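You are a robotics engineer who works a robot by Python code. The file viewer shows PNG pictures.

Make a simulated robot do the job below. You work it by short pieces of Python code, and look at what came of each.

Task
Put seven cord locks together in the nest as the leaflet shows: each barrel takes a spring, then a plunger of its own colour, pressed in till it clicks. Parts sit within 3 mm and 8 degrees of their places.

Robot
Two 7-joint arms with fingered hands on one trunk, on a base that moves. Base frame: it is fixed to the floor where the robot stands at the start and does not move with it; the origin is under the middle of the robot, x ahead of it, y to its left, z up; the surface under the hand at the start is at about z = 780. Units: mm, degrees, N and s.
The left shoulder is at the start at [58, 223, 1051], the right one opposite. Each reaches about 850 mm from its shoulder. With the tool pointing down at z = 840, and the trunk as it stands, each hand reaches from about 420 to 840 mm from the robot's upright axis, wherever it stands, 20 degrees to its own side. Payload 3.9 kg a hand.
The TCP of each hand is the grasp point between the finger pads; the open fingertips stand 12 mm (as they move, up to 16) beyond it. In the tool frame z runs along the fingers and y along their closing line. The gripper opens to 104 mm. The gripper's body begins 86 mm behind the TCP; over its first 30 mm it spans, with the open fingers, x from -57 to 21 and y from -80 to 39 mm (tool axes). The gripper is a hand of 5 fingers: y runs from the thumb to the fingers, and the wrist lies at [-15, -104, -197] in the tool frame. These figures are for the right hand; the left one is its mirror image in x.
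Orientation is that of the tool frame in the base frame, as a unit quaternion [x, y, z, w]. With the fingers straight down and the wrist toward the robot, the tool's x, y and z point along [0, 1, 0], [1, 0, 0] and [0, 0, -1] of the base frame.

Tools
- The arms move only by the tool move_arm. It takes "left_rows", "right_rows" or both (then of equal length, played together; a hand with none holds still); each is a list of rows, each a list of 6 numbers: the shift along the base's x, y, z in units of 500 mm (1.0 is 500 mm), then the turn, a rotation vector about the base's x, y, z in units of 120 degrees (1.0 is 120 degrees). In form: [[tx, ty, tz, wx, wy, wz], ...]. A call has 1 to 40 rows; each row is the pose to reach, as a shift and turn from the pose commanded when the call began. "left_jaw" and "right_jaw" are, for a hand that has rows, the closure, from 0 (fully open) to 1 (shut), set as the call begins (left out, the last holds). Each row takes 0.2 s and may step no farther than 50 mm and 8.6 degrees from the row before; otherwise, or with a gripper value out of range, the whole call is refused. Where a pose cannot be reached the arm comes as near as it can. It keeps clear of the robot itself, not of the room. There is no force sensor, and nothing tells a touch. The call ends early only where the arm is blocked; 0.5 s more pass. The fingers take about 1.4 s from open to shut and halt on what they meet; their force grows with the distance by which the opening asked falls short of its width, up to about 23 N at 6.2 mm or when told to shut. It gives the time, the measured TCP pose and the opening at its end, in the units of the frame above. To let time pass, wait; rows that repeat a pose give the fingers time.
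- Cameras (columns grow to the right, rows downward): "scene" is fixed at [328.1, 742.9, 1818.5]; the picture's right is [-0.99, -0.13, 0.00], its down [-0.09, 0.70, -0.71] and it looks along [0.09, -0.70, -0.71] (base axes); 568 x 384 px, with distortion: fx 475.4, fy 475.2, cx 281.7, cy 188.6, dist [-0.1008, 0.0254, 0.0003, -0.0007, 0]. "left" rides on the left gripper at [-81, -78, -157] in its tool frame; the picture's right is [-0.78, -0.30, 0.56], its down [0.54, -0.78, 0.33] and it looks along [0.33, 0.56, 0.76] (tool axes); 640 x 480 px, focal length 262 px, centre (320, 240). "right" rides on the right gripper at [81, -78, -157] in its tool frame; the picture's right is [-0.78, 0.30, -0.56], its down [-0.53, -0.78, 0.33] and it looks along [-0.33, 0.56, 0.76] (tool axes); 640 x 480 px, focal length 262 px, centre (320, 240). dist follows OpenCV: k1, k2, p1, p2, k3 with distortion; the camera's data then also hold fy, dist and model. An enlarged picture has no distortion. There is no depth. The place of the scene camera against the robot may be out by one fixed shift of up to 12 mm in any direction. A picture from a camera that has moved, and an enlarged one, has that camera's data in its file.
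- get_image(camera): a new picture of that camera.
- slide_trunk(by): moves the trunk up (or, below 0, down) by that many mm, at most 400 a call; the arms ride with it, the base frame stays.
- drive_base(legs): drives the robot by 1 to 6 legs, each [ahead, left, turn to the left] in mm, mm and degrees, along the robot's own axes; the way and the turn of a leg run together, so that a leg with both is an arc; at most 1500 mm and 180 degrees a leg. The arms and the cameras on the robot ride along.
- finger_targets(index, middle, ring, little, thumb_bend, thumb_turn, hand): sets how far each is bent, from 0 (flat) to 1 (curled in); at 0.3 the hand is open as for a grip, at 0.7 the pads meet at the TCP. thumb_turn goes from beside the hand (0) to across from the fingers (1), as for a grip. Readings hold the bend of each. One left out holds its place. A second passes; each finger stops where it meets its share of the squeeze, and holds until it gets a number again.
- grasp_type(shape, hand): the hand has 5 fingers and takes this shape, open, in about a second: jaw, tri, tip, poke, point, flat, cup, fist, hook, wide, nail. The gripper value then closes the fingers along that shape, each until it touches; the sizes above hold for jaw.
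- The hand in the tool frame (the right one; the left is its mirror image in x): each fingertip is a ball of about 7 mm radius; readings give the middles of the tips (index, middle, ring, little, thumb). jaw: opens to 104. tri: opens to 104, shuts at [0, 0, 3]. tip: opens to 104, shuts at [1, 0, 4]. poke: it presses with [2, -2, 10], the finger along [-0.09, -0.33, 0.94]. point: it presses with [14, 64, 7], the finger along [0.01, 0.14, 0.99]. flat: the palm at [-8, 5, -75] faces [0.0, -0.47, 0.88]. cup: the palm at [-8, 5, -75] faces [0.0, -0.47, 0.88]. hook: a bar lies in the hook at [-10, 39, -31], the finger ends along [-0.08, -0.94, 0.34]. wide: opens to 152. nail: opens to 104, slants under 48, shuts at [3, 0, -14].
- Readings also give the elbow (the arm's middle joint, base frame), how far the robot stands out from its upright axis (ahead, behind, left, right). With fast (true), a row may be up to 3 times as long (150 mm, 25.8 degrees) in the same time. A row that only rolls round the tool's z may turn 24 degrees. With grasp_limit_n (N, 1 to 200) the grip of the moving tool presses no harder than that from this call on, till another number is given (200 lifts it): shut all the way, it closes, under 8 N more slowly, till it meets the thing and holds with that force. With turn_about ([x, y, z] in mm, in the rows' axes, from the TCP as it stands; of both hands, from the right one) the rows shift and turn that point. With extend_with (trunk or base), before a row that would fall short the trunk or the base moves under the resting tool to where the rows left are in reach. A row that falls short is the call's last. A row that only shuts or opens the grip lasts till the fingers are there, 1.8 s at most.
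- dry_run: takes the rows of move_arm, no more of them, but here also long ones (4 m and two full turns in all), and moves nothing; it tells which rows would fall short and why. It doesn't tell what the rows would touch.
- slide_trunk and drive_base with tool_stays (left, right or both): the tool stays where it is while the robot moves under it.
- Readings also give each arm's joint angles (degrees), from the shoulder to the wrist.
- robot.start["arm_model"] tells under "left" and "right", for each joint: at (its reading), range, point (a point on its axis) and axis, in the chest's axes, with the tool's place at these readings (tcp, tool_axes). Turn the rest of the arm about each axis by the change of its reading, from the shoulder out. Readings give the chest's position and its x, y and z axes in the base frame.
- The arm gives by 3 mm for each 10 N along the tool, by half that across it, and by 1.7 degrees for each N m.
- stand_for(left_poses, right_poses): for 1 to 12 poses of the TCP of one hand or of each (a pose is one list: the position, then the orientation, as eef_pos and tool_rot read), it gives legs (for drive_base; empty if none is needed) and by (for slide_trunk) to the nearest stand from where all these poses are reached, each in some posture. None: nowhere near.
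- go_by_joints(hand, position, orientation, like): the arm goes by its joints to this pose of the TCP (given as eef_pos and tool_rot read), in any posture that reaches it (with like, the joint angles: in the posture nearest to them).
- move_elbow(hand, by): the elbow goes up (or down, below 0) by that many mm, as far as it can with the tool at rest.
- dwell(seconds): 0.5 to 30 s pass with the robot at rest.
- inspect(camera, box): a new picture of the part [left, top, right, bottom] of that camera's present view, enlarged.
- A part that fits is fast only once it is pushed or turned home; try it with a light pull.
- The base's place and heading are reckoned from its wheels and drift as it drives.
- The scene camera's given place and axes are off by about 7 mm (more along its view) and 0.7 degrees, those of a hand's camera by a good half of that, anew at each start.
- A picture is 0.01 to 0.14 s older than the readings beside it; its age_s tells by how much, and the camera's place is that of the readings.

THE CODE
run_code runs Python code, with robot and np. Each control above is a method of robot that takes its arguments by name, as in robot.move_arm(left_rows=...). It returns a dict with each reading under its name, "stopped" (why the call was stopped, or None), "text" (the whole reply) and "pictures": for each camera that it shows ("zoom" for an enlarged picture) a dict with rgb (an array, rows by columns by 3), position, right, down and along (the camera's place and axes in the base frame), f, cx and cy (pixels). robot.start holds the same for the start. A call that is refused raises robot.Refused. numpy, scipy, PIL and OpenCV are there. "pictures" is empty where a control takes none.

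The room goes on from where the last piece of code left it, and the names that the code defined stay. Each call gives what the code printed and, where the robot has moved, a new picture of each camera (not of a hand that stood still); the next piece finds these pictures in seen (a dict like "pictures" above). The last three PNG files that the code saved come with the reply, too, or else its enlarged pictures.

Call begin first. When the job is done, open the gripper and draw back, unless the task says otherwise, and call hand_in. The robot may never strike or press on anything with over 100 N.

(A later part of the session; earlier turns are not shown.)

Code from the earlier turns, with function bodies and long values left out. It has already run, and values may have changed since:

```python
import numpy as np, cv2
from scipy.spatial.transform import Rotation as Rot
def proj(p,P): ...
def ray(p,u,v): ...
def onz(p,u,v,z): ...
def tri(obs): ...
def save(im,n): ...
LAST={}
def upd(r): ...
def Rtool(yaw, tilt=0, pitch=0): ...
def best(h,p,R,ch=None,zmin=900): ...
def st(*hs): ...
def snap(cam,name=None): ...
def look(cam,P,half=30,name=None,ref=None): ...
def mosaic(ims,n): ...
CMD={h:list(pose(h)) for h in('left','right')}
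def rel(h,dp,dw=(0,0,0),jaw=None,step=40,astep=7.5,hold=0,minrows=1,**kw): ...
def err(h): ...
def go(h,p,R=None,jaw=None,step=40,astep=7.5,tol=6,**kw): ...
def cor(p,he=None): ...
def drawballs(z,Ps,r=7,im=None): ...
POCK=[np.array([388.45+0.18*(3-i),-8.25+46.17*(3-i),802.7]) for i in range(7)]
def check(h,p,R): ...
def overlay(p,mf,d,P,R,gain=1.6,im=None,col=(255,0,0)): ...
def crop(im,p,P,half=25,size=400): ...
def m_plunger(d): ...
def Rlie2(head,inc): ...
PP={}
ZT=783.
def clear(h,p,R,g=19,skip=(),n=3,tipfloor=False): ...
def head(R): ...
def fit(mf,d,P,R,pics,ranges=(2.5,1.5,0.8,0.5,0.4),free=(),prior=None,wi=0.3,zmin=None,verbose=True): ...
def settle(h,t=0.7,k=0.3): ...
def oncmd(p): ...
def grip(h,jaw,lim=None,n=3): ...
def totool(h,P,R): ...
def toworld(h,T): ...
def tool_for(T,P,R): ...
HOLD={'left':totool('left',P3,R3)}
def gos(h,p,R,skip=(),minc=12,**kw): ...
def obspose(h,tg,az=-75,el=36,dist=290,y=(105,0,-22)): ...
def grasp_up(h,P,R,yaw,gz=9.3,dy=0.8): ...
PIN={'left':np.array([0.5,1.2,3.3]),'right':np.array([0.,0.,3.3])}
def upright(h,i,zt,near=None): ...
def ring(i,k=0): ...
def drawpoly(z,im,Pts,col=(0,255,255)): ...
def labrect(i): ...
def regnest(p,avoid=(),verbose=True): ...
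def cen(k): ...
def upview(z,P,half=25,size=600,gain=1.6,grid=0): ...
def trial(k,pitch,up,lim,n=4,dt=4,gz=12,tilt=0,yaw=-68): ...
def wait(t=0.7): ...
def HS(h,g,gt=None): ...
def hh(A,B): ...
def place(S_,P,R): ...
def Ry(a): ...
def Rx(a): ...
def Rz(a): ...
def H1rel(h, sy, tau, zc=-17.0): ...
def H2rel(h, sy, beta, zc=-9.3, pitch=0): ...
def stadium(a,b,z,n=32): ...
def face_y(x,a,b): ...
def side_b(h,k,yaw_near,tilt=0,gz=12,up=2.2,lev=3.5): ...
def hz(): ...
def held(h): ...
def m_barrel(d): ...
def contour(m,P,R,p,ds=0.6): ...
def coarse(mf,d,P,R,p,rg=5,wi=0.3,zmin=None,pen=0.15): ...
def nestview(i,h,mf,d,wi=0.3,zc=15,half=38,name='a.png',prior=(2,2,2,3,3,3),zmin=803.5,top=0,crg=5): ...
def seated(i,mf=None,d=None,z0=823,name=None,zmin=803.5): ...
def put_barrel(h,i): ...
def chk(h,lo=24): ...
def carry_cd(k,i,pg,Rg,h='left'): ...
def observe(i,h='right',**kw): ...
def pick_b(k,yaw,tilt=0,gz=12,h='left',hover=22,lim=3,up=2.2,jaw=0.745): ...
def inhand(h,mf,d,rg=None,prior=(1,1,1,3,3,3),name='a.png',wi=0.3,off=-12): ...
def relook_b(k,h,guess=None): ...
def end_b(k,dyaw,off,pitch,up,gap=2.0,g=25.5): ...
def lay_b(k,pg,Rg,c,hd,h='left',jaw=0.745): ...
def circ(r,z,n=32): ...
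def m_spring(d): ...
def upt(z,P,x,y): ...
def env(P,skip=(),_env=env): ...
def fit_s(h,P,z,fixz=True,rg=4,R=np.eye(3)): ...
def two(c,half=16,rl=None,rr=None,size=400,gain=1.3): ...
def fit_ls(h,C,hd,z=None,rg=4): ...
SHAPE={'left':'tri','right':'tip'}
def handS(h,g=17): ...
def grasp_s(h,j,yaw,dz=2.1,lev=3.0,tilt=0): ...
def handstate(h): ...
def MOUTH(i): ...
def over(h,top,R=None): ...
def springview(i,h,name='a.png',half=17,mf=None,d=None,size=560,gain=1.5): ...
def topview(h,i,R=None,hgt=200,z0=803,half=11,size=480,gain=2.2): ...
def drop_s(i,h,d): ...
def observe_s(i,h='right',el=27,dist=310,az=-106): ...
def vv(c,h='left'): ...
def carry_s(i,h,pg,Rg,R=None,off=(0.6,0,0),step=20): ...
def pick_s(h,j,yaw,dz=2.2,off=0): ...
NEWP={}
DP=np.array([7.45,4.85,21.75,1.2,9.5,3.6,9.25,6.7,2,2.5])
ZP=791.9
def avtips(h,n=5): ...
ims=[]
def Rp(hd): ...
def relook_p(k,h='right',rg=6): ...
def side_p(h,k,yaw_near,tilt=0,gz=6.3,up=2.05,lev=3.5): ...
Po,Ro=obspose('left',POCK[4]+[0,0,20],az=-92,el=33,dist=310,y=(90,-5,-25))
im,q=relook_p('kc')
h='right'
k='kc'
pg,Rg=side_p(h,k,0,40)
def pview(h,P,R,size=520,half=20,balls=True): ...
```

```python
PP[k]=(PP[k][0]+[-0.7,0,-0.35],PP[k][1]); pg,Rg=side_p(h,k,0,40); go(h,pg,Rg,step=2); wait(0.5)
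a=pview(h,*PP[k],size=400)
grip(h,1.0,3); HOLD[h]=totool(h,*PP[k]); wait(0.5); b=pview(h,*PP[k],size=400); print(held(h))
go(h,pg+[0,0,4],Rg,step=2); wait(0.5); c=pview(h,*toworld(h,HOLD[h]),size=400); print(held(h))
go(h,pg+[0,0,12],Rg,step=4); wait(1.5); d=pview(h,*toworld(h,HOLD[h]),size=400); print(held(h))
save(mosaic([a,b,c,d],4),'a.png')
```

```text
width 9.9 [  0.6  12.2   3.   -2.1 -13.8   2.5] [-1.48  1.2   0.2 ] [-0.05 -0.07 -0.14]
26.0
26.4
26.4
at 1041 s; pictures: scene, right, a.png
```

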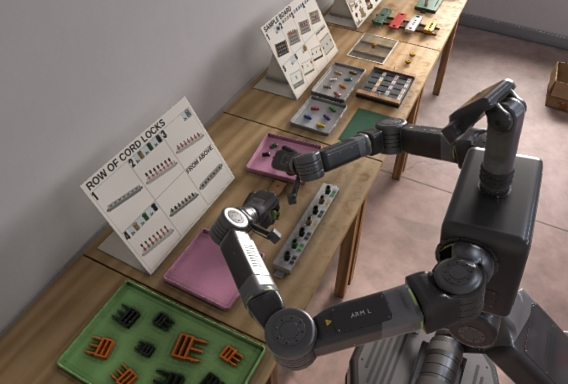

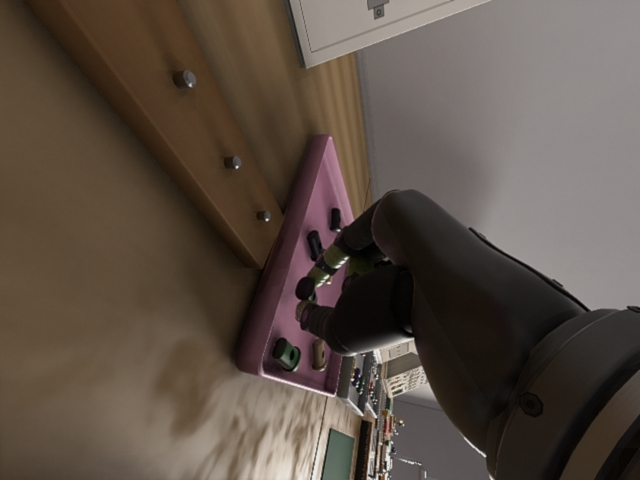

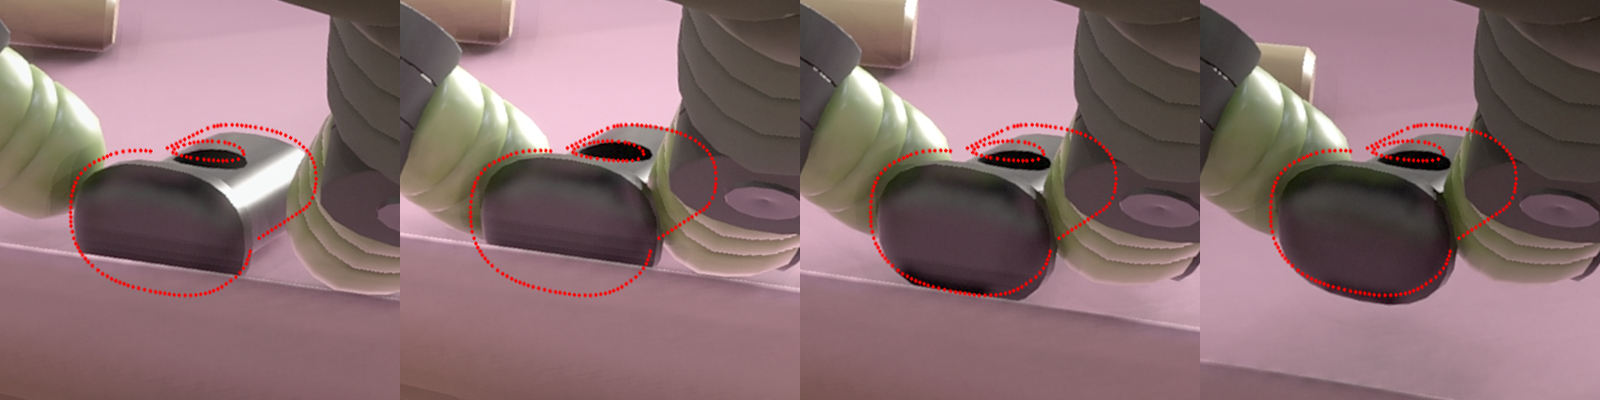

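```python
def inhand_p(h,prior=(1,1,1,2,2,2),size=520,rg=3):
    P,R=toworld(h,HOLD[h]); c=P-R[:,2]*7
    z=oncmd(look(h,c,20,ref=cor(snap(h)))); uv,_=coarse(m_plunger,DP,P,R,z,rg,0.6); P0=z['position']+ray(z,*uv)*np.linalg.norm(P-z['position'])
    P1,R1,_,q=fit(m_plunger,DP,P0,R,[z],prior=prior,ranges=(1.2,.8,.5,.4),wi=0.6,verbose=False)
    T=totool(h,P1,R1); print('inhand',T[0],'d',T[0]-HOLD[h][0],'rot',np.degrees(Rot.from_matrix(R.T@R1).as_rotvec()),'pin in part',R1.T@(CMD[h][0]+CMD[h][1]@PIN[h]-P1),'inl %.2f n %d'%(q,fit.n),'held',held(h))
    return T,upview({**z,'rgb':overlay(z,m_plunger,DP,P1,R1)},c,20,size,gain=1)
T,a=inhand_p(h); wait(4); T2,b=inhand_p(h); save(mosaic([a,b],2),'a.png')
print(robot.start['arm_model']['right']['range'])
```

```text
inhand [ 5.82 -0.94  1.3 ] d [ 0.25 -0.75  0.89] rot [-0.4  -0.15  0.64] pin in part [-0.68  2.93 -5.64] inl 0.87 n 89 held 26.4
inhand [ 5.7  -1.78  1.47] d [ 0.13 -1.59  1.05] rot [0.56 0.75 0.21] pin in part [-1.45  2.93 -5.51] inl 0.88 n 81 held 26.4
[[-66.0, 170.0], [-23.0, 147.0], [-147.0, 147.0], [2.0, 144.0], [-164.0, 164.0], [-115.0, 115.0], [-172.0, 172.0]]
at 1045 s; pictures: scene, a.png
```

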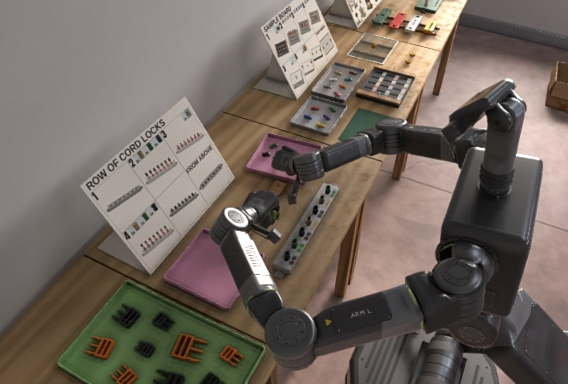

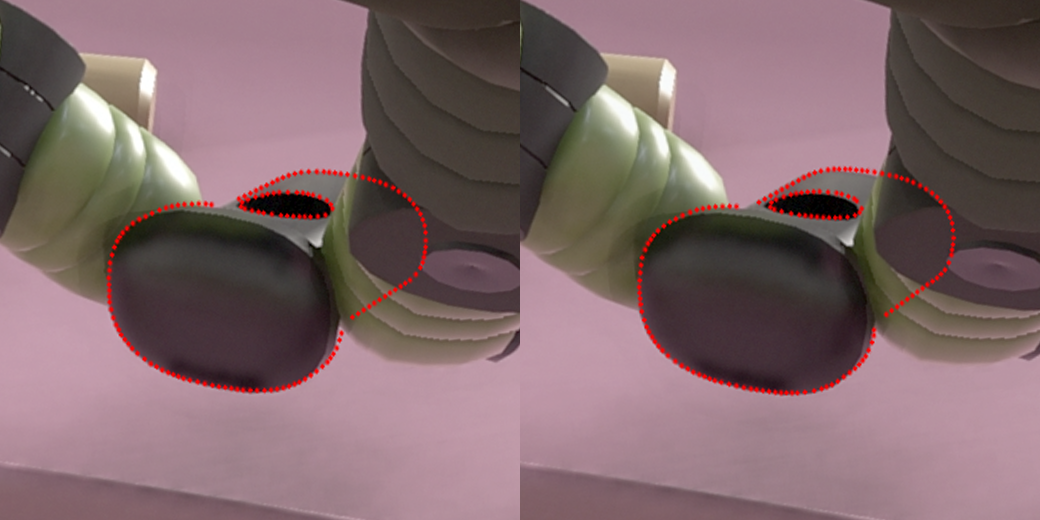

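```python
HOLD[h]=T2
def lay_p(k,c,hd,h='right',jaw=1-22/104,up=16,zoff=0.4):
    P=np.r_[c,ZP]; R=Rp(hd); Pn,Rn=toworld(h,HOLD[h]); Q=Rz((hd-head(Rn)+180)%360-180); Rt=Q@CMD[h][1]; p=P-Rt@HOLD[h][0]
    print(clear(h,p,Rt,18,[k],2),best(h,p,Rt)[0])
    gos(h,p+[0,0,up],Rt,skip=[k],minc=3,step=15,astep=6); print('held',held(h)); T,a=inhand_p(h,size=400); HOLD[h]=T; p=P-Rt@T[0]
    go(h,p+[0,0,zoff],Rt,step=4); wait(0.5); PP[k]=(P,R); grip(h,jaw); go(h,p+[0,0,22],Rt,step=10); settle(h)
    im,q=relook_p(k,h); return [a,cv2.resize(im,(400,400))]
go(h,CMD[h][0]+[0,0,6],CMD[h][1],step=4)
ims=lay_p('kc',[540,-222],177); save(mosaic(ims,2),'a.png'); st()
```

```text
[(15.9, 'thumb', 'tb'), (17.6, 'tips', 'kb')] 52.803354896775375
held 25.9
inhand [ 6.05 -1.71  2.08] d [0.34 0.07 0.61] rot [-0.19  0.09  1.16] pin in part [-1.26  3.64 -5.32] inl 0.84 n 81 held 25.9
width 19.9 [ -0.1  17.6   4.8   0.  -19.3   3.6] [-0.32 -0.26  0.13] [-0.18 -0.06  0.12]
kc [ 540.11 -222.51  791.23] 178.4 moved [ 0.11 -0.51 -0.67] low True inl 0.85 n 131
left [451.4   69.47 874.3 ] ypr [-89.93   5.03 -25.26] w 0.0 q [85.8, 42.3, -77.3, 82.5, 135.6, -58.9, -63.2] stop None
right [ 543.21 -220.63  819.2 ] ypr [83.58 40.   -4.34] w 19.9 q [83.1, 56.2, -81.4, 93.1, 98.2, -32.3, -73.3] stop None
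at 1056 s; pictures: scene, right, a.png
```

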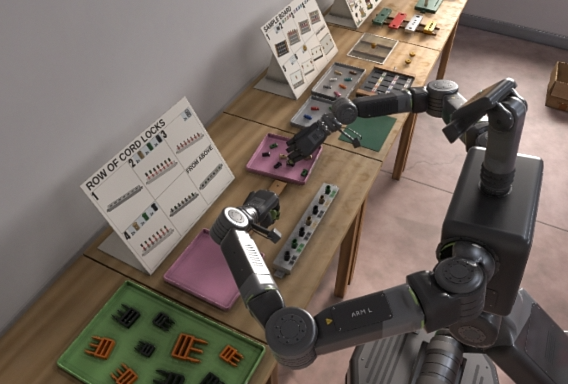

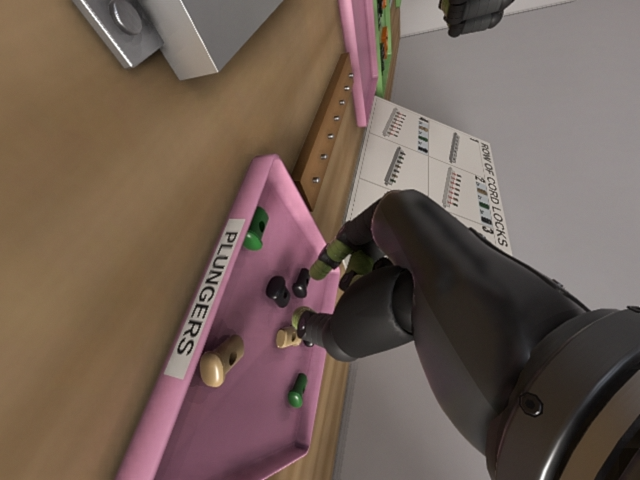

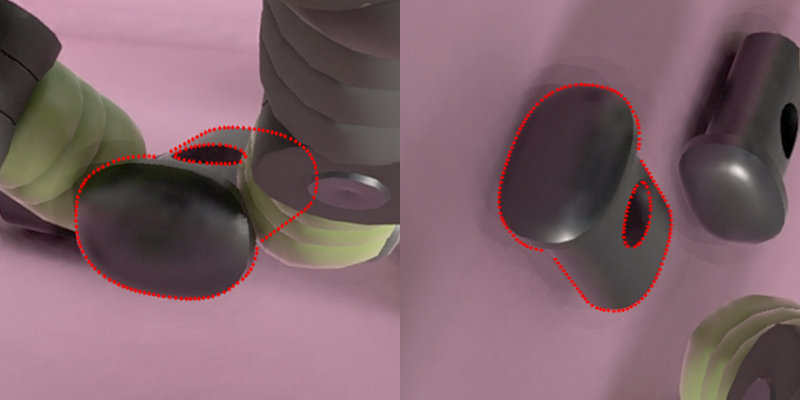

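```python
pg,Rg=side_p(h,k,88,40,up=2.0); go(h,pg+[0,0,7],Rg,step=8); ims=[]
def relpin(h,k):
    P,R=PP[k]; c=P-R[:,2]*7; z=oncmd(look(h,c,20,ref=cor(snap(h)))); uv,_=coarse(m_plunger,DP,P,R,z,3,0.6); P0=z['position']+ray(z,*uv)*np.linalg.norm(P-z['position'])
    P1,R1,_,q=fit(m_plunger,DP,P0,R,[z],prior=(1,1,1,.2,3,.2),ranges=(1.2,.8,.5,.4),wi=0.6,verbose=False)
    d=(P1-z['position'])/np.linalg.norm(P1-z['position']); P1=P1+d*((P-P1)@d)
    pin=R1.T@(CMD[h][0]+CMD[h][1]@PIN[h]-P1); print('cmd z %.2f'%CMD[h][0][2],'pin in part',pin,'inl %.2f'%q,err(h)[0])
    return pin,upview({**z,'rgb':overlay(z,m_plunger,DP,P1,R1)},P1-R1[:,2]*7,20,400,gain=1),z
Zs=[]
for dz in (1,0,-0.7,-1.4,-2.1):
    go(h,pg+[0,0,dz],Rg,step=3); wait(0.5); pin,im,z=relpin(h,k); ims.append(im); Zs.append(z)
    c=CMD[h][0]+CMD[h][1]@PIN[h]; zz=oncmd(look(h,c,26,ref=cor(snap(h)))); T=np.array([[0,18,4],[-0.3,-19,2.5]])@CMD[h][1].T+CMD[h][0]
    ims.append(upview({**zz,'rgb':drawballs(zz,T[1:],8.2,drawballs(zz,T[:1],7))},c,26,400,gain=1.4))
go(h,pg+[0,0,2],Rg,step=3)
save(mosaic(ims[0::2]+ims[1::2],5),'a.png')
```

```text
cmd z 796.09 pin in part [ 0.3   3.24 -6.24] inl 0.89 [-0.37  0.21  0.81]
cmd z 795.09 pin in part [ 0.52  2.64 -6.57] inl 0.88 [ 0.4  -0.47  0.41]
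cmd z 794.39 pin in part [-0.02  2.95 -6.73] inl 0.87 [-0.63 -1.15  2.51]
cmd z 793.69 pin in part [ 0.06  3.05 -7.1 ] inl 0.87 [0.35 0.57 2.31]
cmd z 792.99 pin in part [-0.29  2.89 -7.19] inl 0.88 [0.22 0.63 3.01]
at 1062 s; pictures: scene, right, a.png
```

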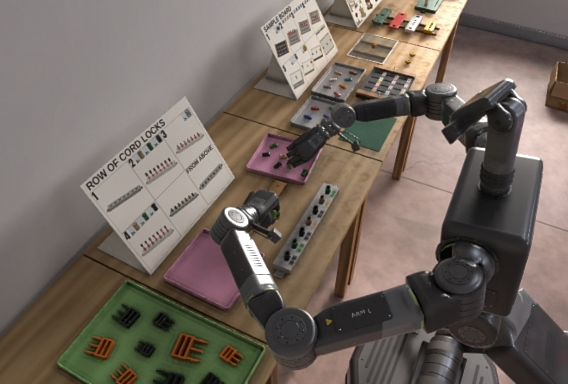

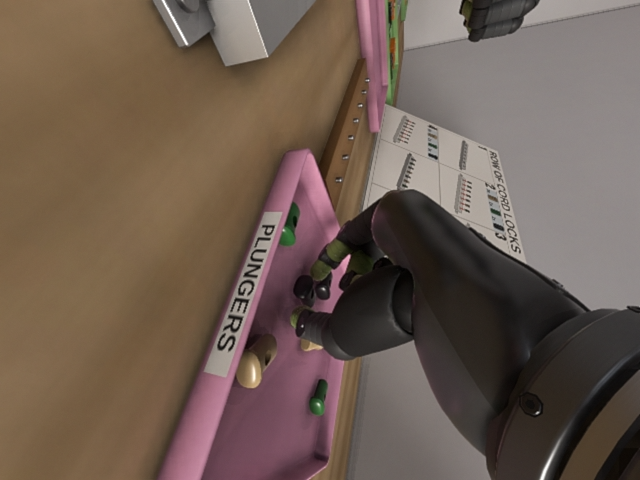

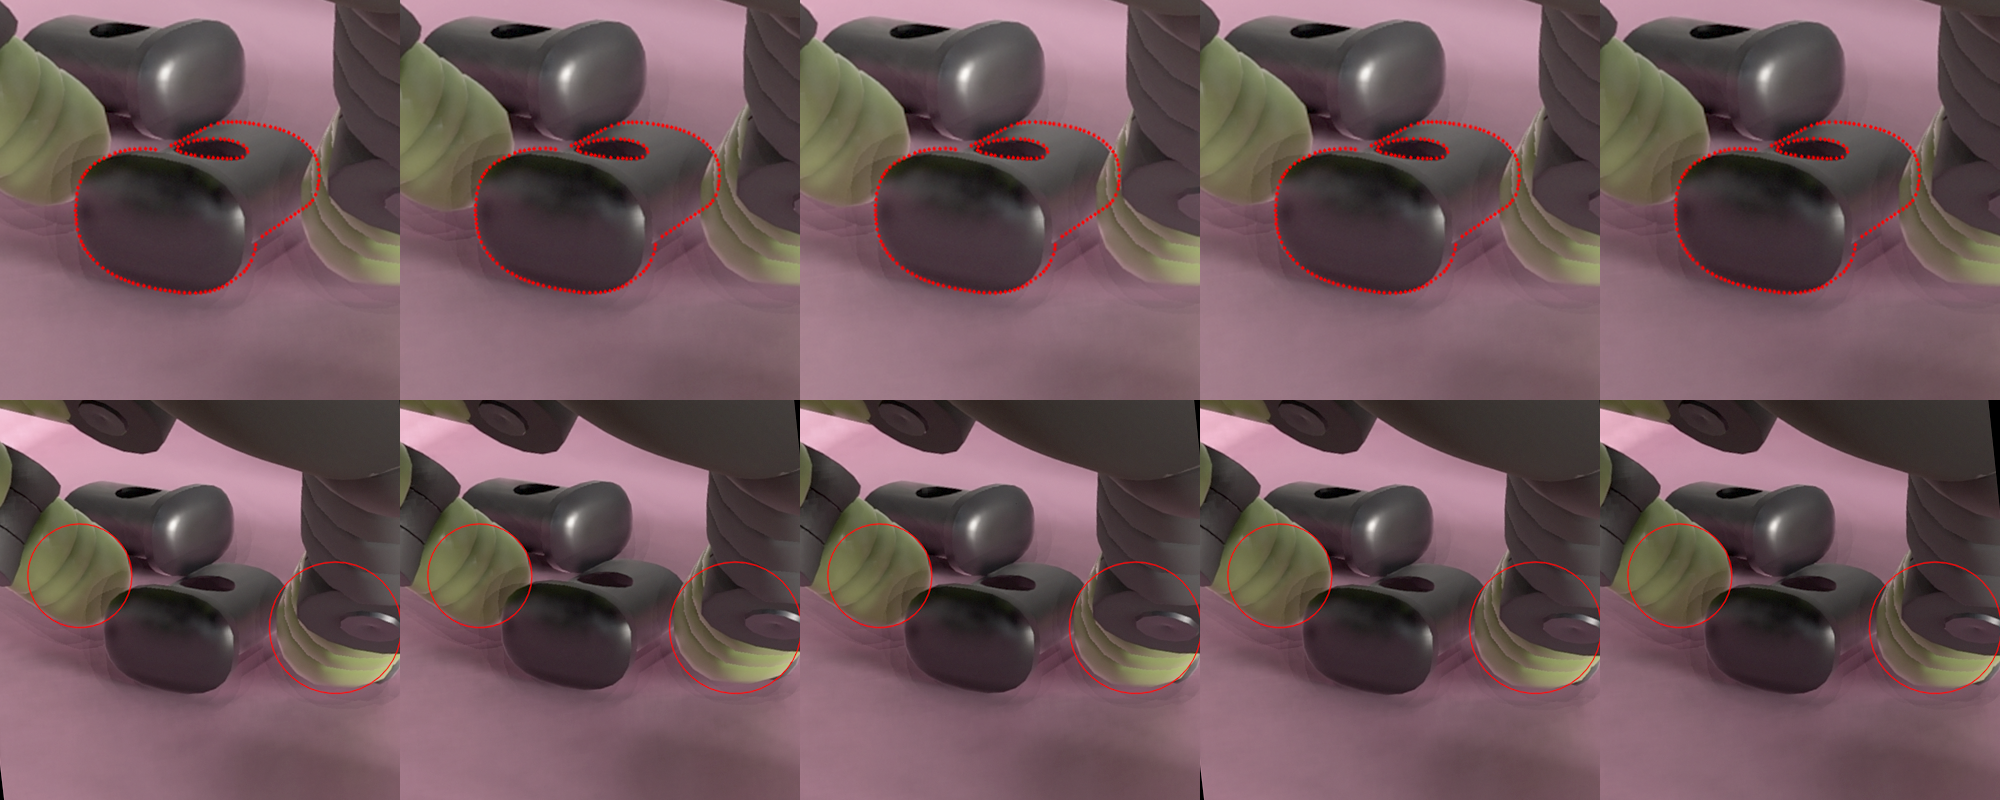

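```python
ims=[]
for lev in (0,-3):
    pg,Rg=side_p(h,k,88,40,up=2.0,lev=lev); go(h,pg+[0,0,3],Rg,step=3); print('lev',lev)
    for dz in (0.7,0,-0.7,-1.4):
        go(h,pg+[0,0,dz],Rg,step=3); wait(0.5); pin,im,z=relpin(h,k)
    ims.append(im); go(h,pg+[0,0,3],Rg,step=3)
save(mosaic(ims,2),'a.png')
```

```text
lev 0
cmd z 795.79 pin in part [ 0.11  2.52 -6.07] inl 0.85 [-1.03 -0.17  0.11]
cmd z 795.09 pin in part [ 0.61  2.4  -6.59] inl 0.89 [ 0.11 -0.4  -0.39]
cmd z 794.39 pin in part [ 0.15  1.95 -6.52] inl 0.89 [-0.47  0.03  1.51]
cmd z 793.69 pin in part [ 0.28  1.88 -6.88] inl 0.89 [-0.4  -0.16  2.21]
lev -3
cmd z 795.78 pin in part [ 0.46  3.08 -6.44] inl 0.97 [-0.56 -0.44  0.92]
cmd z 795.08 pin in part [ 0.4   2.96 -6.7 ] inl 0.90 [-0.53 -0.54  1.62]
cmd z 794.38 pin in part [ 0.18  2.53 -6.78] inl 0.94 [-0.25  0.19  2.52]
cmd z 793.68 pin in part [-0.39  2.61 -6.91] inl 0.90 [-0.23  0.73  3.42]
at 1074 s; pictures: scene, right, a.png
```

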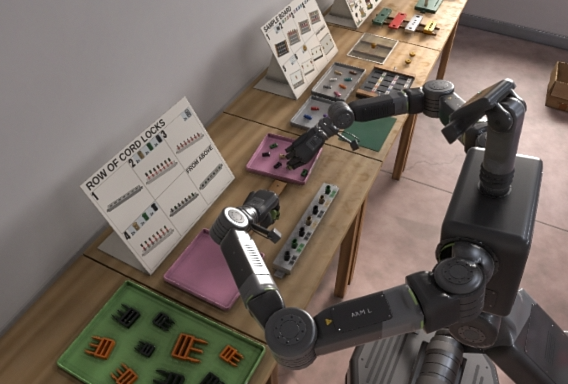

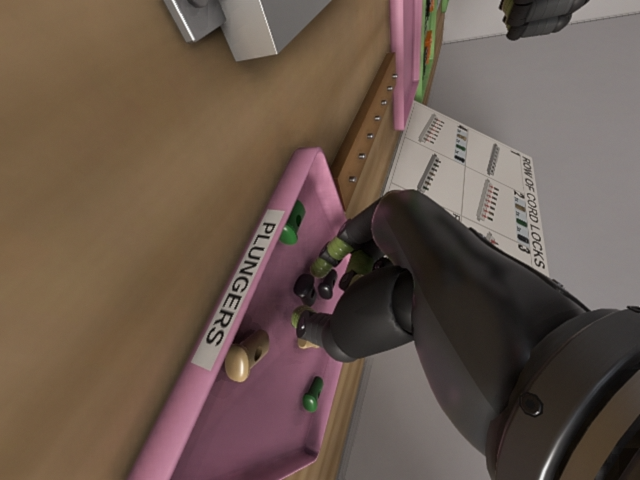

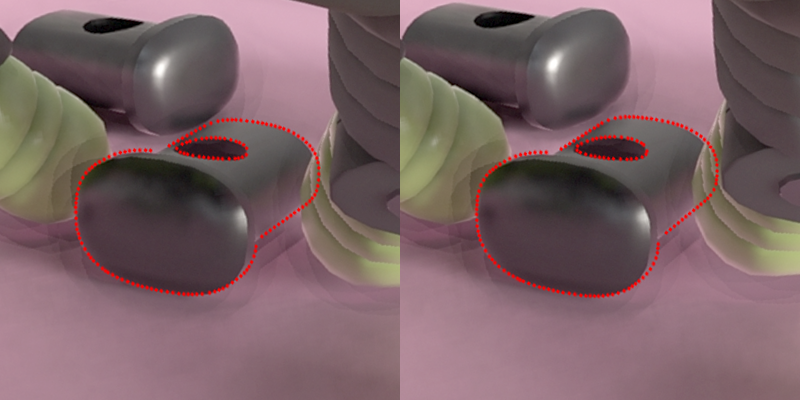

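```python
pg,Rg=side_p(h,k,88,40,up=1.6,lev=0,gz=6.2); go(h,pg,Rg,step=2); wait(0.5); pin,a,z=relpin(h,k)
grip(h,1.0,3); HOLD[h]=totool(h,PP[k][0]-[0,0,0.3],PP[k][1])
go(h,pg+[0,0,4],Rg,step=2); go(h,pg+[0,0,18],Rg,step=7); wait(0.5)
T,b=inhand_p(h,size=400); HOLD[h]=T
c0=pg+[0,0,30]
gos(h,c0,Rtool(88,5),skip=[k],minc=5,astep=6); wait(0.5); T,c=inhand_p(h,size=400)
gos(h,c0+[0,0,8],Rtool(90,-40),skip=[k],minc=5,astep=6); wait(0.5); T,d=inhand_p(h,size=400)
save(mosaic([a,b,c,d],4),'a.png'); st()
```

```text
cmd z 794.69 pin in part [ 0.43  2.12 -6.49] inl 0.93 [-0.6   0.69  1.31]
width 7.2 [  0.3  10.8   5.3   0.5 -14.6   2.7] [-0.42 -0.42  0.41] [-0.14 -0.35  0.05]
inhand [ 6.09 -1.1   1.33] d [ 0.68 -1.    0.96] rot [ 0.12 -0.07 -0.29] pin in part [-1.02  3.04 -5.84] inl 0.91 n 81 held 25.4
inhand [ 6.27 -1.12  1.52] d [ 0.18 -0.02  0.19] rot [-0.13 -0.9  -0.81] pin in part [-1.18  3.29 -5.81] inl 0.96 n 82 held 25.4
Traceback (most recent call last):
  File "code147", line 7, in <module>
    gos(h,c0+[0,0,8],Rtool(90,-40),skip=[k],minc=5,astep=6); wait(0.5); T,d=inhand_p(h,size=400)
    ~~~^^^^^^^^^^^^^^^^^^^^^^^^^^^^^^^^^^^^^^^^^^^^^^^^^^^^
  File "code43", line 12, in gos
    if not ok: raise RuntimeError(t[:600])
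               ^^^^^^^^^^^^^^^^^^^^^^^^^^^
RuntimeError: right hand would fall short: row 4, 5, 6, 7 (row 4: the arm is stretched; short by 2.0 mm and 8.0 degrees; no clear posture reaches the last pose from here; it does with the base 100.0 mm ahead and 0.0 to the left and the trunk moved by -150.0; with extend_with the robot looks for a place from which the rows are in reach)
right fingertips at the last pose, as now bent (base frame): [[438.0, -380.0, 829.0], [476.0, -408.0, 867.0], [491.0, -417.0, 863.0], [503.0, -422.0, 861.0], [432.0, -404.0, 830.0]]
at 1080 s; pictures: scene, right, 2096_zoom.png, 2102_zoom.png, 2107_zoom.png
```

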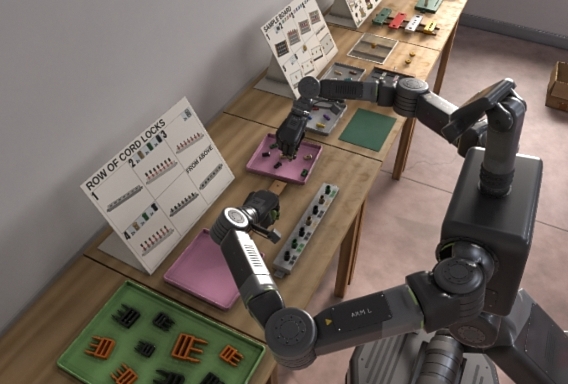

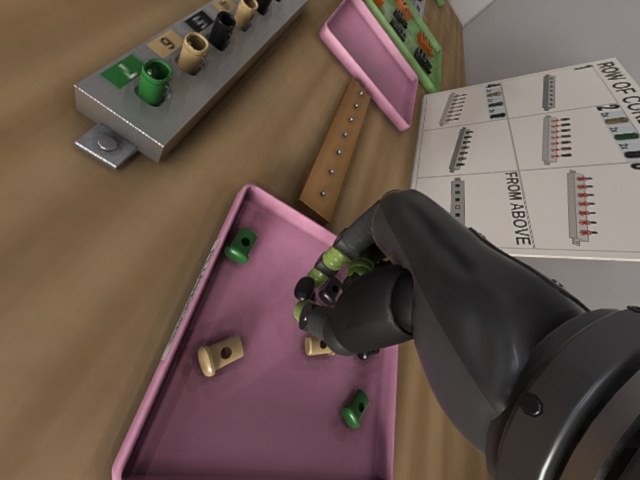

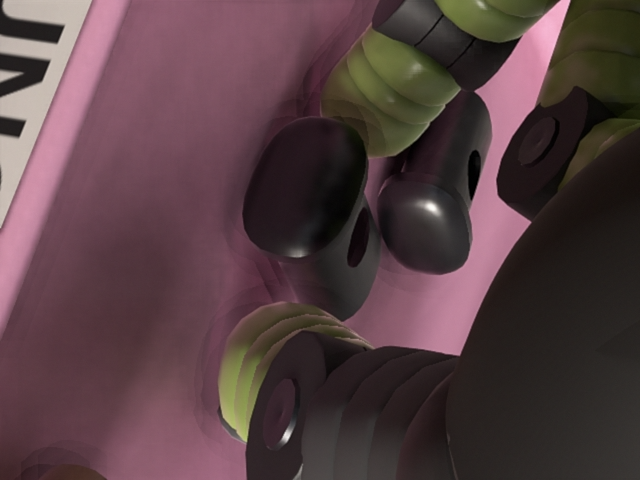

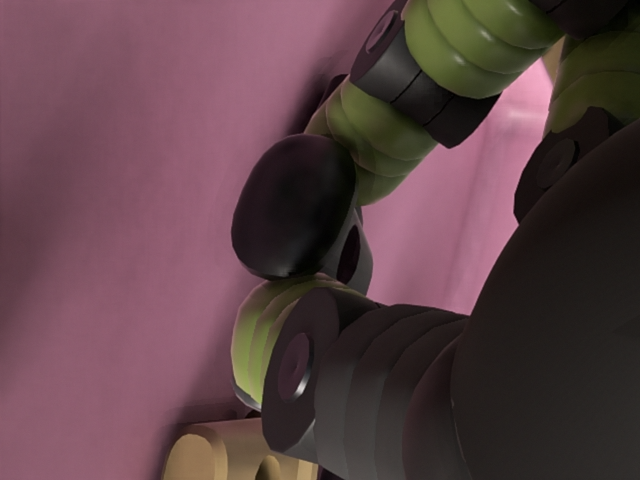

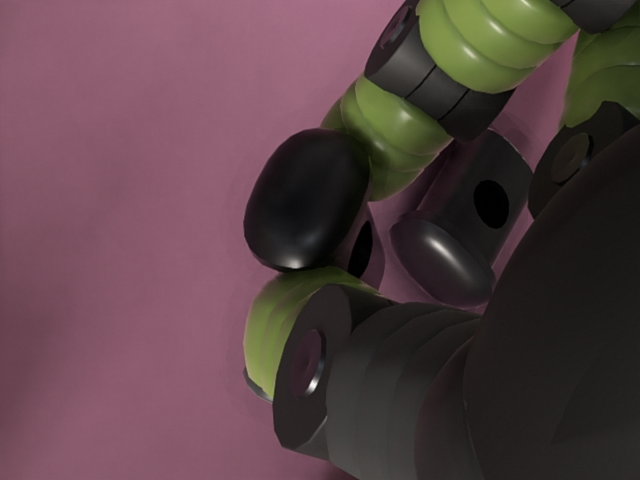

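```python
HOLD[h]=T; ims=[]
for p_,R_ in [(c0+[-15,0,-6],Rtool(88,35)),(c0+[-15,10,0],Rtool(88,-10)),(c0+[10,0,-4],Rtool(70,25)),(c0+[-15,10,0],Rtool(88,-10))]:
    gos(h,p_,R_,skip=[k],minc=5,astep=6,step=20); wait(0.5); T,d=inhand_p(h,size=400); ims.append(d); chk(h,22)
save(mosaic(ims,4),'a.png'); print(LAST['right_fingertips'])
```

```text
inhand [ 6.29 -1.03  1.62] d [0.02 0.09 0.11] rot [ 0.19 -0.16 -1.34] pin in part [-1.19  3.34 -5.76] inl 0.94 n 82 held 25.4
inhand [ 6.32 -1.22  1.68] d [ 0.05 -0.1   0.16] rot [ 0.08 -0.56 -1.06] pin in part [-1.4   3.4  -5.73] inl 0.96 n 79 held 25.4
inhand [ 6.82 -1.25  1.88] d [ 0.55 -0.14  0.36] rot [ 0.44  0.04 -1.63] pin in part [-1.44  3.85 -5.98] inl 0.67 n 84 held 25.2
inhand [ 6.81 -1.4   1.89] d [ 0.54 -0.29  0.37] rot [ 0.16 -0.07 -2.09] pin in part [-1.63  3.86 -5.94] inl 0.76 n 82 held 25.2
[[0.3, 10.8, 5.3], [-8.9, -3.3, -53.4], [-25.0, -6.4, -61.5], [-35.9, -7.0, -67.0], [1.7, -14.4, 3.6]]
at 1090 s; pictures: scene, right, a.png
```

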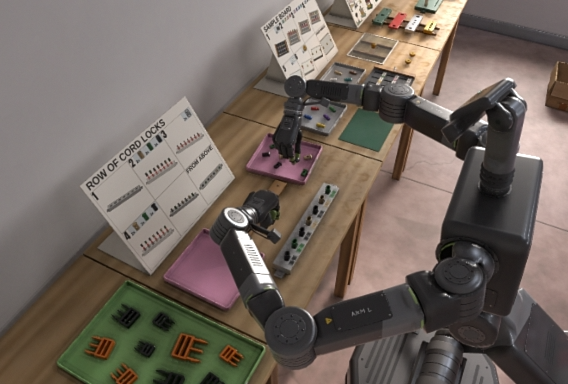

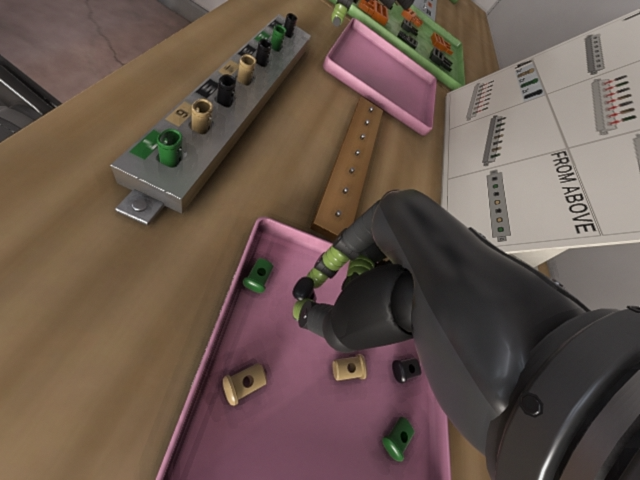

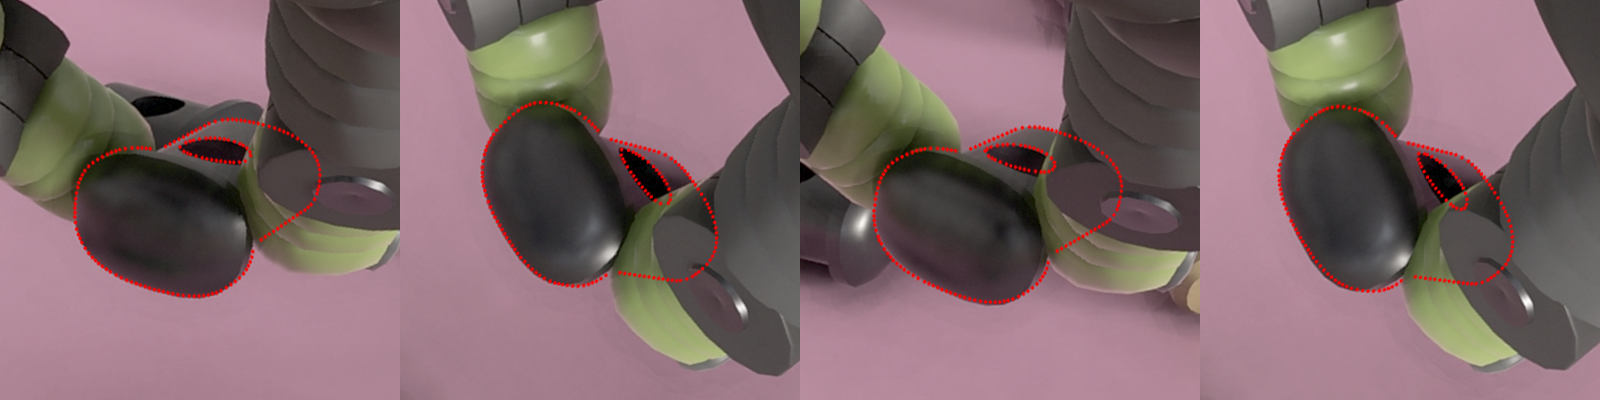

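```python
HOLD[h]=T
Pn,Rn=toworld(h,HOLD[h]); Rt=Rtool(87,0)@Ry(-40)
gos(h,[542,-221,813],Rt,skip=[k],minc=3,step=15,astep=6)
ims=lay_p('kc',[540,-222],177,zoff=0.8); save(mosaic(ims,2),'a.png')
for u in (380,400,420,440):
  for v in (-235,-260,-290):
    R=Rtool(90,0)@Rx(-2)@Ry(45); p=np.array([u,v,783+15.6])-R@PIN[h]
    R2=Rtool(0,0); p2=np.array([u,v,783+15.6])-R2@PIN[h]
    print(u,v,round(best(h,p,R)[0],1),clear(h,p,R,19,[k],2),round(best(h,p2,R2)[0],1),round(best(h,p2,Rtool(20,0))[0],1))
print(ZT)
```

```text
[(17.6, 'tips', 'kb'), (18.1, 'thumb', 'tb')] 52.699365012669546
held 23.1
inhand [ 8.17 -1.51  2.51] d [ 1.36 -0.1   0.62] rot [ 0.2  -0.24 -0.86] pin in part [-1.93  5.19 -6.47] inl 0.59 n 70 held 23.1
width 19.7 [ -0.2  19.6   4.9   0.6 -19.4   2.3] [-0.07  0.21  0.53] [ 0.07  0.26 -0.1 ]
kc [ 539.76 -219.99  792.35] 175.3 moved [-0.24  2.01  0.45] low True inl 0.72 n 132
380 -235 17.4 [(13.6, 'curl', 'table'), (15.5, 'curl', 'ptray')] 14.3 17.7
380 -260 14.8 [(13.6, 'curl', 'table'), (17.2, 'curl', 'ptray')] 15.0 18.9
380 -290 11.2 [(13.6, 'curl', 'table'), (19.4, 'curl', 'ptray')] 16.3 20.9
400 -235 13.2 [(4.0, 'curl', 'ptray'), (11.9, 'curl', 'gb')] 18.5 21.9
400 -260 10.1 [(5.4, 'curl', 'ptray'), (13.6, 'curl', 'table')] 19.1 23.0
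400 -290 5.6 [(7.5, 'curl', 'ptray'), (13.6, 'curl', 'table')] 20.4 24.9
420 -235 6.1 [(0.6, 'curl', 'ptray'), (4.8, 'curl', 'gb')] 22.7 26.1
420 -260 1.5 [(-0.8, 'curl', 'ptray'), (13.6, 'curl', 'table')] 23.3 27.2
420 -290 0 [(-1.4, 'curl', 'ptray'), (6.7, 'curl', 'tb')] 24.6 29.1
440 -235 0 [(1.8, 'curl', 'gb'), (4.1, 'curl', 'ptray')] 27.0 30.5
440 -260 0 [(3.1, 'curl', 'ptray'), (3.4, 'curl', 'tb')] 27.6 31.6
440 -290 0 [(-2.1, 'curl', 'tb'), (2.4, 'curl', 'ptray')] 28.8 33.4
783.0
at 1098 s; pictures: scene, right, a.png
```

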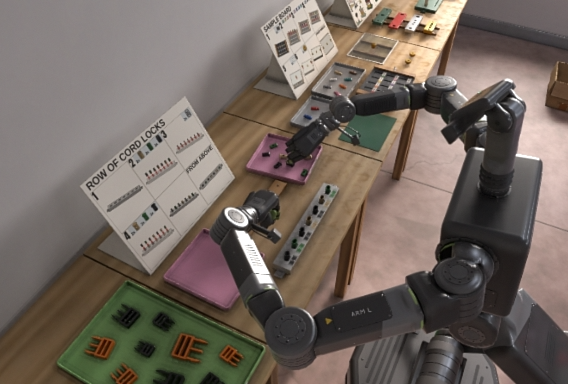

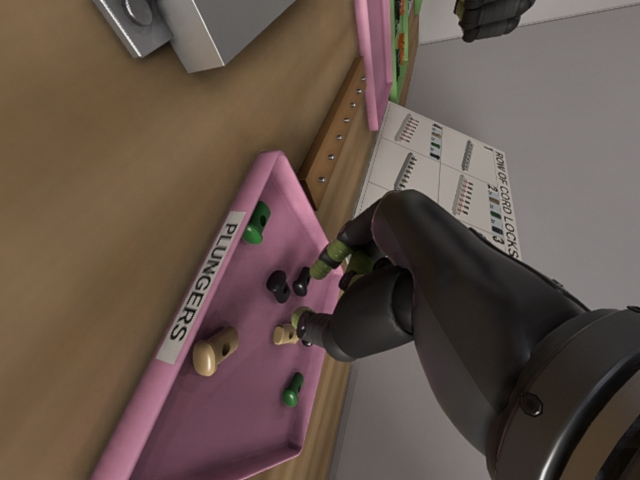

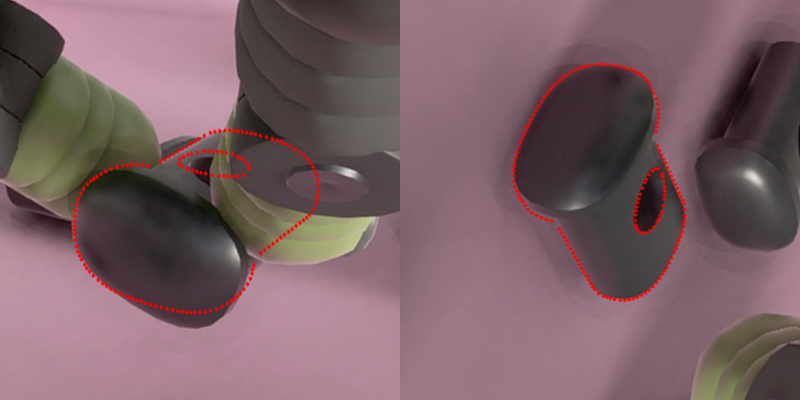

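```python
observe_s(4,'left',az=-110,el=26)
STAND=np.array([385,-250.]); ZTR=781.9
def stand_p(k,h='right',tilt=40,lev=2.2,up=1.9,gz=6.3,yaw=88,spot=None):
    spot=STAND if spot is None else np.asarray(spot,float)
    pg,Rg=side_p(h,k,yaw,tilt,gz,up,lev)
    gos(h,pg+[0,0,22],Rg,skip=[k],minc=4,jaw=1-22/104); settle(h); P0=PP[k][0].copy(); im,q=relook_p(k,h)
    if q<0.55 or np.linalg.norm(PP[k][0]-P0)>4.5: save(im,'a.png'); raise RuntimeError('doubtful fit')
    pg,Rg=side_p(h,k,yaw,tilt,gz,up,lev); print(clear(h,pg,Rg,19,[k],2))
    # plan the carry before gripping
    T=(Rg.T@(PP[k][0]-[0,0,0.9]-pg),Rg.T@PP[k][1]); c=[tool_for(T,np.r_[spot,ZTR+DP[2]],Rz(a)) for a in(90,-90)]
    pe,Re=min(c,key=lambda x:np.linalg.norm(Rot.from_matrix(x[1]@Rtool(90,-45).T).as_rotvec()))
    W=[(np.r_[pg[:2]*.55+pe[:2]*.45,826],Rtool(89,8)),(pe+[14,0,16],Rtool(90,-30)),(pe+[0,0,5],Re)]
    for p,R in W: print(round(best(h,p,R)[0],1),clear(h,p,R,19,[k],1),end=' ')
    print(clear(h,pe,Re,19,[k],1))
    go(h,pg+[0,0,7],Rg,step=8); go(h,pg,Rg,step=3); wait(0.5); pin,a,z=relpin(h,k)
    grip(h,1.0,3); HOLD[h]=T
    go(h,pg+[0,0,4],Rg,step=2); go(h,pg+[0,0,24],Rg,step=10); print('held',held(h)); chk(h,24); del PP[k]
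    for p,R in W: go(h,p,R,step=25,astep=8); chk(h,22)
    T1,b=inhand_p(h,size=400); go(h,pe,Re,step=2); wait(0.5); print('held',held(h))
    grip(h,1-30/104); go(h,pe+[14,0,14],Re,step=7); go(h,pe+[20,0,35],Re,step=12); settle(h,0.5)
    P=np.r_[spot,ZTR+DP[2]]; z=oncmd(look(h,P-[0,0,8],26,ref=cor(snap(h)))); cc=upview({**z,'rgb':overlay(z,m_plunger,DP,P,Rz(90))},P-[0,0,8],26,400,gain=1)
    return [cv2.resize(im,(400,400)),a,b,cc]
ims=stand_p('kc'); save(mosaic(ims,4),'a.png'); st()
```

```text
obs [404.  86. 857.] 36.6
kc [ 539.93 -220.08  791.57] 175.0 moved [ 0.17 -0.09 -0.33] low True inl 0.73 n 133
[(15.5, 'thumb', 'tb'), (16.6, 'tips', 'kb')]
50.9 [(17.4, 'tips', 'ptray')] 27.1 [(32.1, 'curl', 'ptray')] 16.1 [(14.8, 'curl', 'ptray')] [(10.8, 'curl', 'ptray')]
cmd z 795.32 pin in part [-0.47  2.16 -5.99] inl 0.88 [-1.09 -1.83  0.38]
width 11.4 [  1.9  11.1   4.2  -1.6 -14.7   3. ] [-0.58 -0.27 -0.62] [0.08 0.16 0.35]
held 25.8
inhand [ 5.21 -1.84  1.26] d [-0.85 -1.65  0.27] rot [ 0.68 -0.26 -1.48] pin in part [-1.75  2.34 -5.28] inl 0.91 n 78 held 25.8
held 25.8
width 29.5 [ -0.1  22.9   3.9  -0.6 -22.7   3. ] [ 0.91 -0.07  0.43] [-0.1 -0.1  0.2]
left [404.92  87.8  855.1 ] ypr [-71.24  10.08 -33.33] w 0.0 q [76.6, 59.4, -78.1, 107.1, 134.6, -30.5, -52.9] stop None
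right [ 409.41 -249.34  835.2 ] ypr [ 88.11 -44.9   -0.14] w 29.5 q [91.0, 33.0, -90.6, 42.7, 137.4, -110.1, -57.9] stop None
at 1116 s; pictures: scene, right, left, a.png
```

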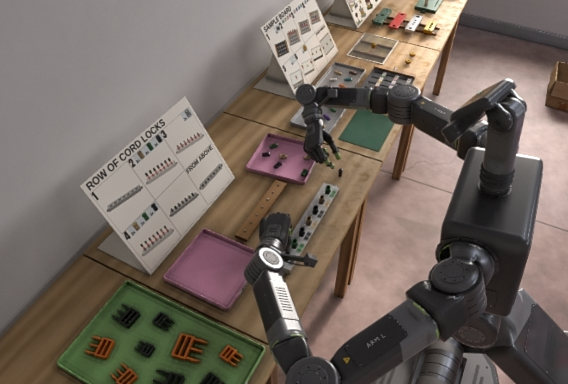

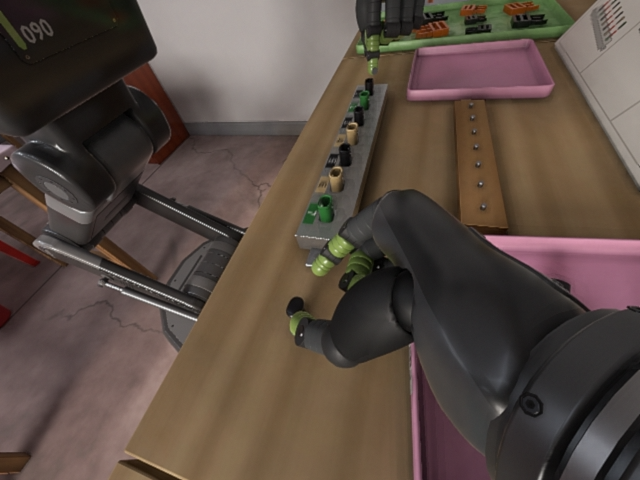

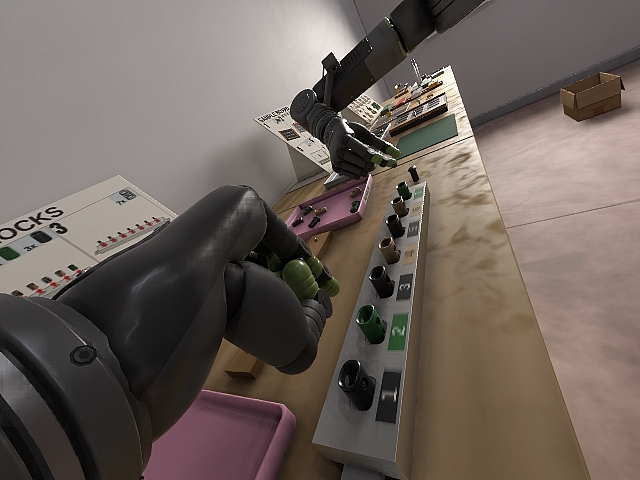

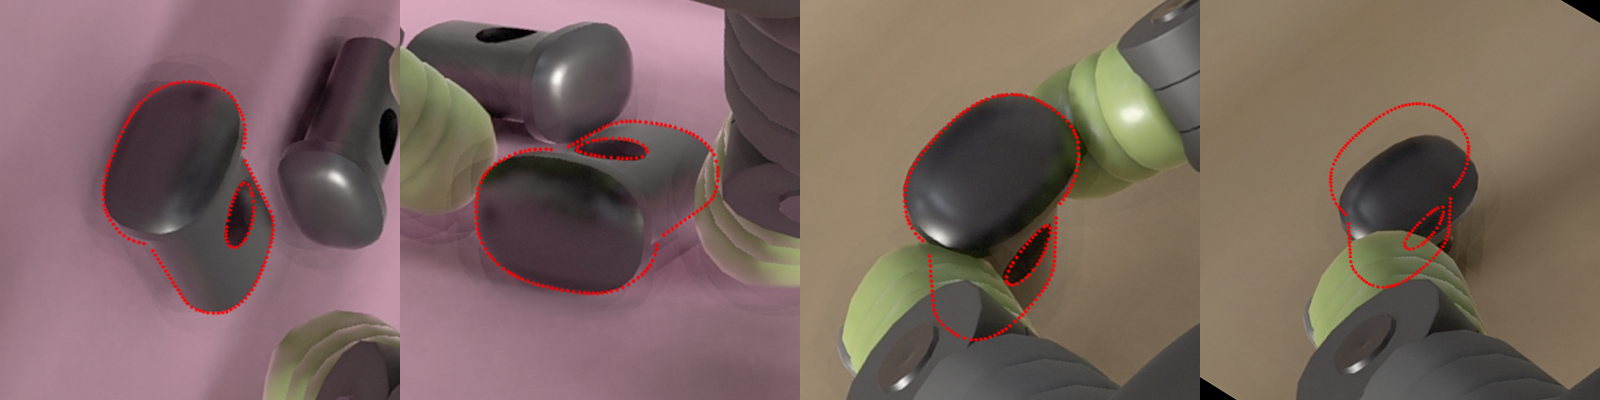

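```python
for tl in (-30,-15,0,15,30):
    R=Rtool(0,0)@Rx(-2)@Ry(-tl); row=[]
    for P in [np.r_[STAND,798]]+[MOUTH(i)+[0,0,8] for i in range(7)]:
        b=best('right',P-R@PIN['right'],R); row.append((round(float(b[0])),None if b[1] is None else round(b[1][5]),None if b[1] is None else round(b[1][3])))
    print(tl,row)
gos(h,[430,-250,850],Rtool(75,-10)); st()
```

```text
-30 [(23, -25, 121), (33, -60, 111), (27, -51, 117), (22, -50, 122), (19, -45, 125), (16, -41, 128), (15, -38, 129), (15, -33, 129)]
-15 [(18, -44, 126), (29, -85, 104), (32, -67, 112), (26, -60, 118), (21, -55, 123), (18, -53, 126), (15, -50, 129), (14, -50, 130)]
0 [(15, -57, 129), (20, -95, 95), (27, -87, 104), (33, -81, 111), (27, -70, 117), (22, -65, 122), (18, -64, 126), (15, -62, 129)]
15 [(14, -74, 130), (10, -104, 84), (17, 98, 94), (23, 92, 103), (30, -85, 110), (27, -81, 117), (22, -77, 122), (18, -76, 126)]
30 [(16, -87, 128), (1, -112, 71), (8, 107, 83), (14, -99, 93), (19, -93, 102), (25, -90, 109), (25, -90, 116), (23, -89, 121)]
left [404.8   87.54 855.1 ] ypr [-71.24  10.08 -33.33] w 0.0 q [76.7, 59.3, -78.1, 107.0, 134.6, -30.5, -52.9] stop None
right [ 428.83 -250.84  850.  ] ypr [74.81 -9.84  0.07] w 29.5 q [98.3, 56.0, -90.1, 84.5, 123.6, -71.1, -49.9] stop None
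at 1118 s; pictures: scene, right
```

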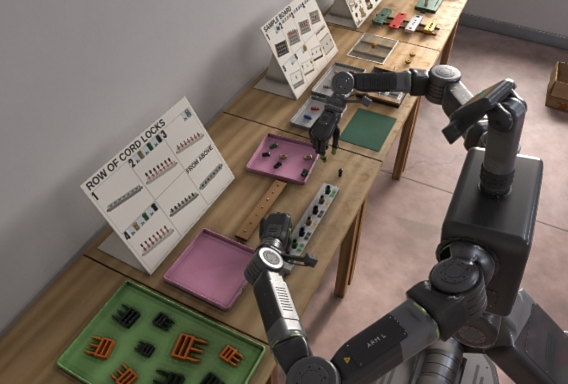

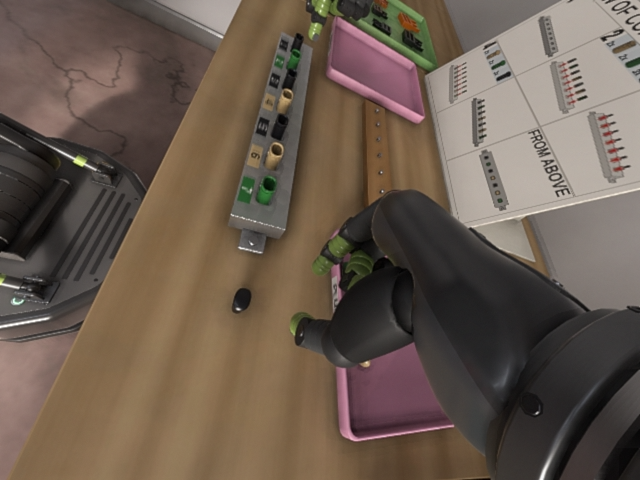

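```python
def see_up(h,P,R,rg=6,fixz=True,size=400):
    c=P-[0,0,8]; z=oncmd(look(h,c,24,ref=cor(snap(h)))); uv,_=coarse(m_plunger,DP,P,R,z,rg,0.6); P0=onz(z,*uv,P[2])
    P1,R1,_,q=fit(m_plunger,DP,P0,R,[z],prior=(5,5,.01,.1,.1,10),ranges=(1.5,1,.7,.5,.4),wi=0.6,verbose=False)
    yaw=np.degrees(np.arctan2(R1[1,0],R1[0,0])); print('up',P1,'moved',P1-P,'yaw %.1f inl %.2f n %d'%(yaw,q,fit.n))
    return P1,R1,z,upview({**z,'rgb':overlay(z,m_plunger,DP,P1,R1)},P1-[0,0,8],22,size,gain=1)
def flat_p(h,P,R,gz=6.3,tilt=-10,lev=2.2):
    a=np.degrees(np.arctan2(R[1,0],R[0,0]))-90; a=(a+90)%180-90; Rt=Rtool(a,0)@Rx(-lev)@Ry(-tilt)
    return P-[0,0,gz]-Rt@PIN[h],Rt
settle(h,0.5)
P1,R1,z1,a=see_up(h,np.r_[STAND,ZTR+DP[2]],Rz(90))
pg,Rg=flat_p(h,P1,R1); gos(h,pg+[0,0,45],Rg,jaw=1-20/104); go(h,pg+[0,0,24],Rg,step=10); settle(h)
P2,R2,z2,b=see_up(h,P1,R1)
X,res=tri([(z1,*proj(z1,P1)[0]),(z2,*proj(z2,P2)[0])]); print(X,res)
save(mosaic([a,b],2),'a.png'); st()
```

```text
up [ 387.49 -252.31  803.65] moved [ 2.49 -2.31 -0.  ] yaw 84.4 inl 0.66 n 94
up [ 386.19 -251.62  803.65] moved [-1.3  0.7 -0. ] yaw 82.5 inl 0.83 n 75
[ 387.33 -252.03  801.79] [0.42 0.42]
left [404.86  87.36 855.1 ] ypr [-71.24  10.08 -33.33] w 0.0 q [77.2, 59.5, -78.1, 107.3, 134.4, -30.6, -52.4] stop None
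right [ 388.29 -251.09  825.2 ] ypr [-5.26 -9.87 -1.82] w 18.8 q [102.2, 72.0, -100.9, 129.5, 50.4, -60.0, 77.4] stop None
at 1122 s; pictures: scene, right, a.png
```

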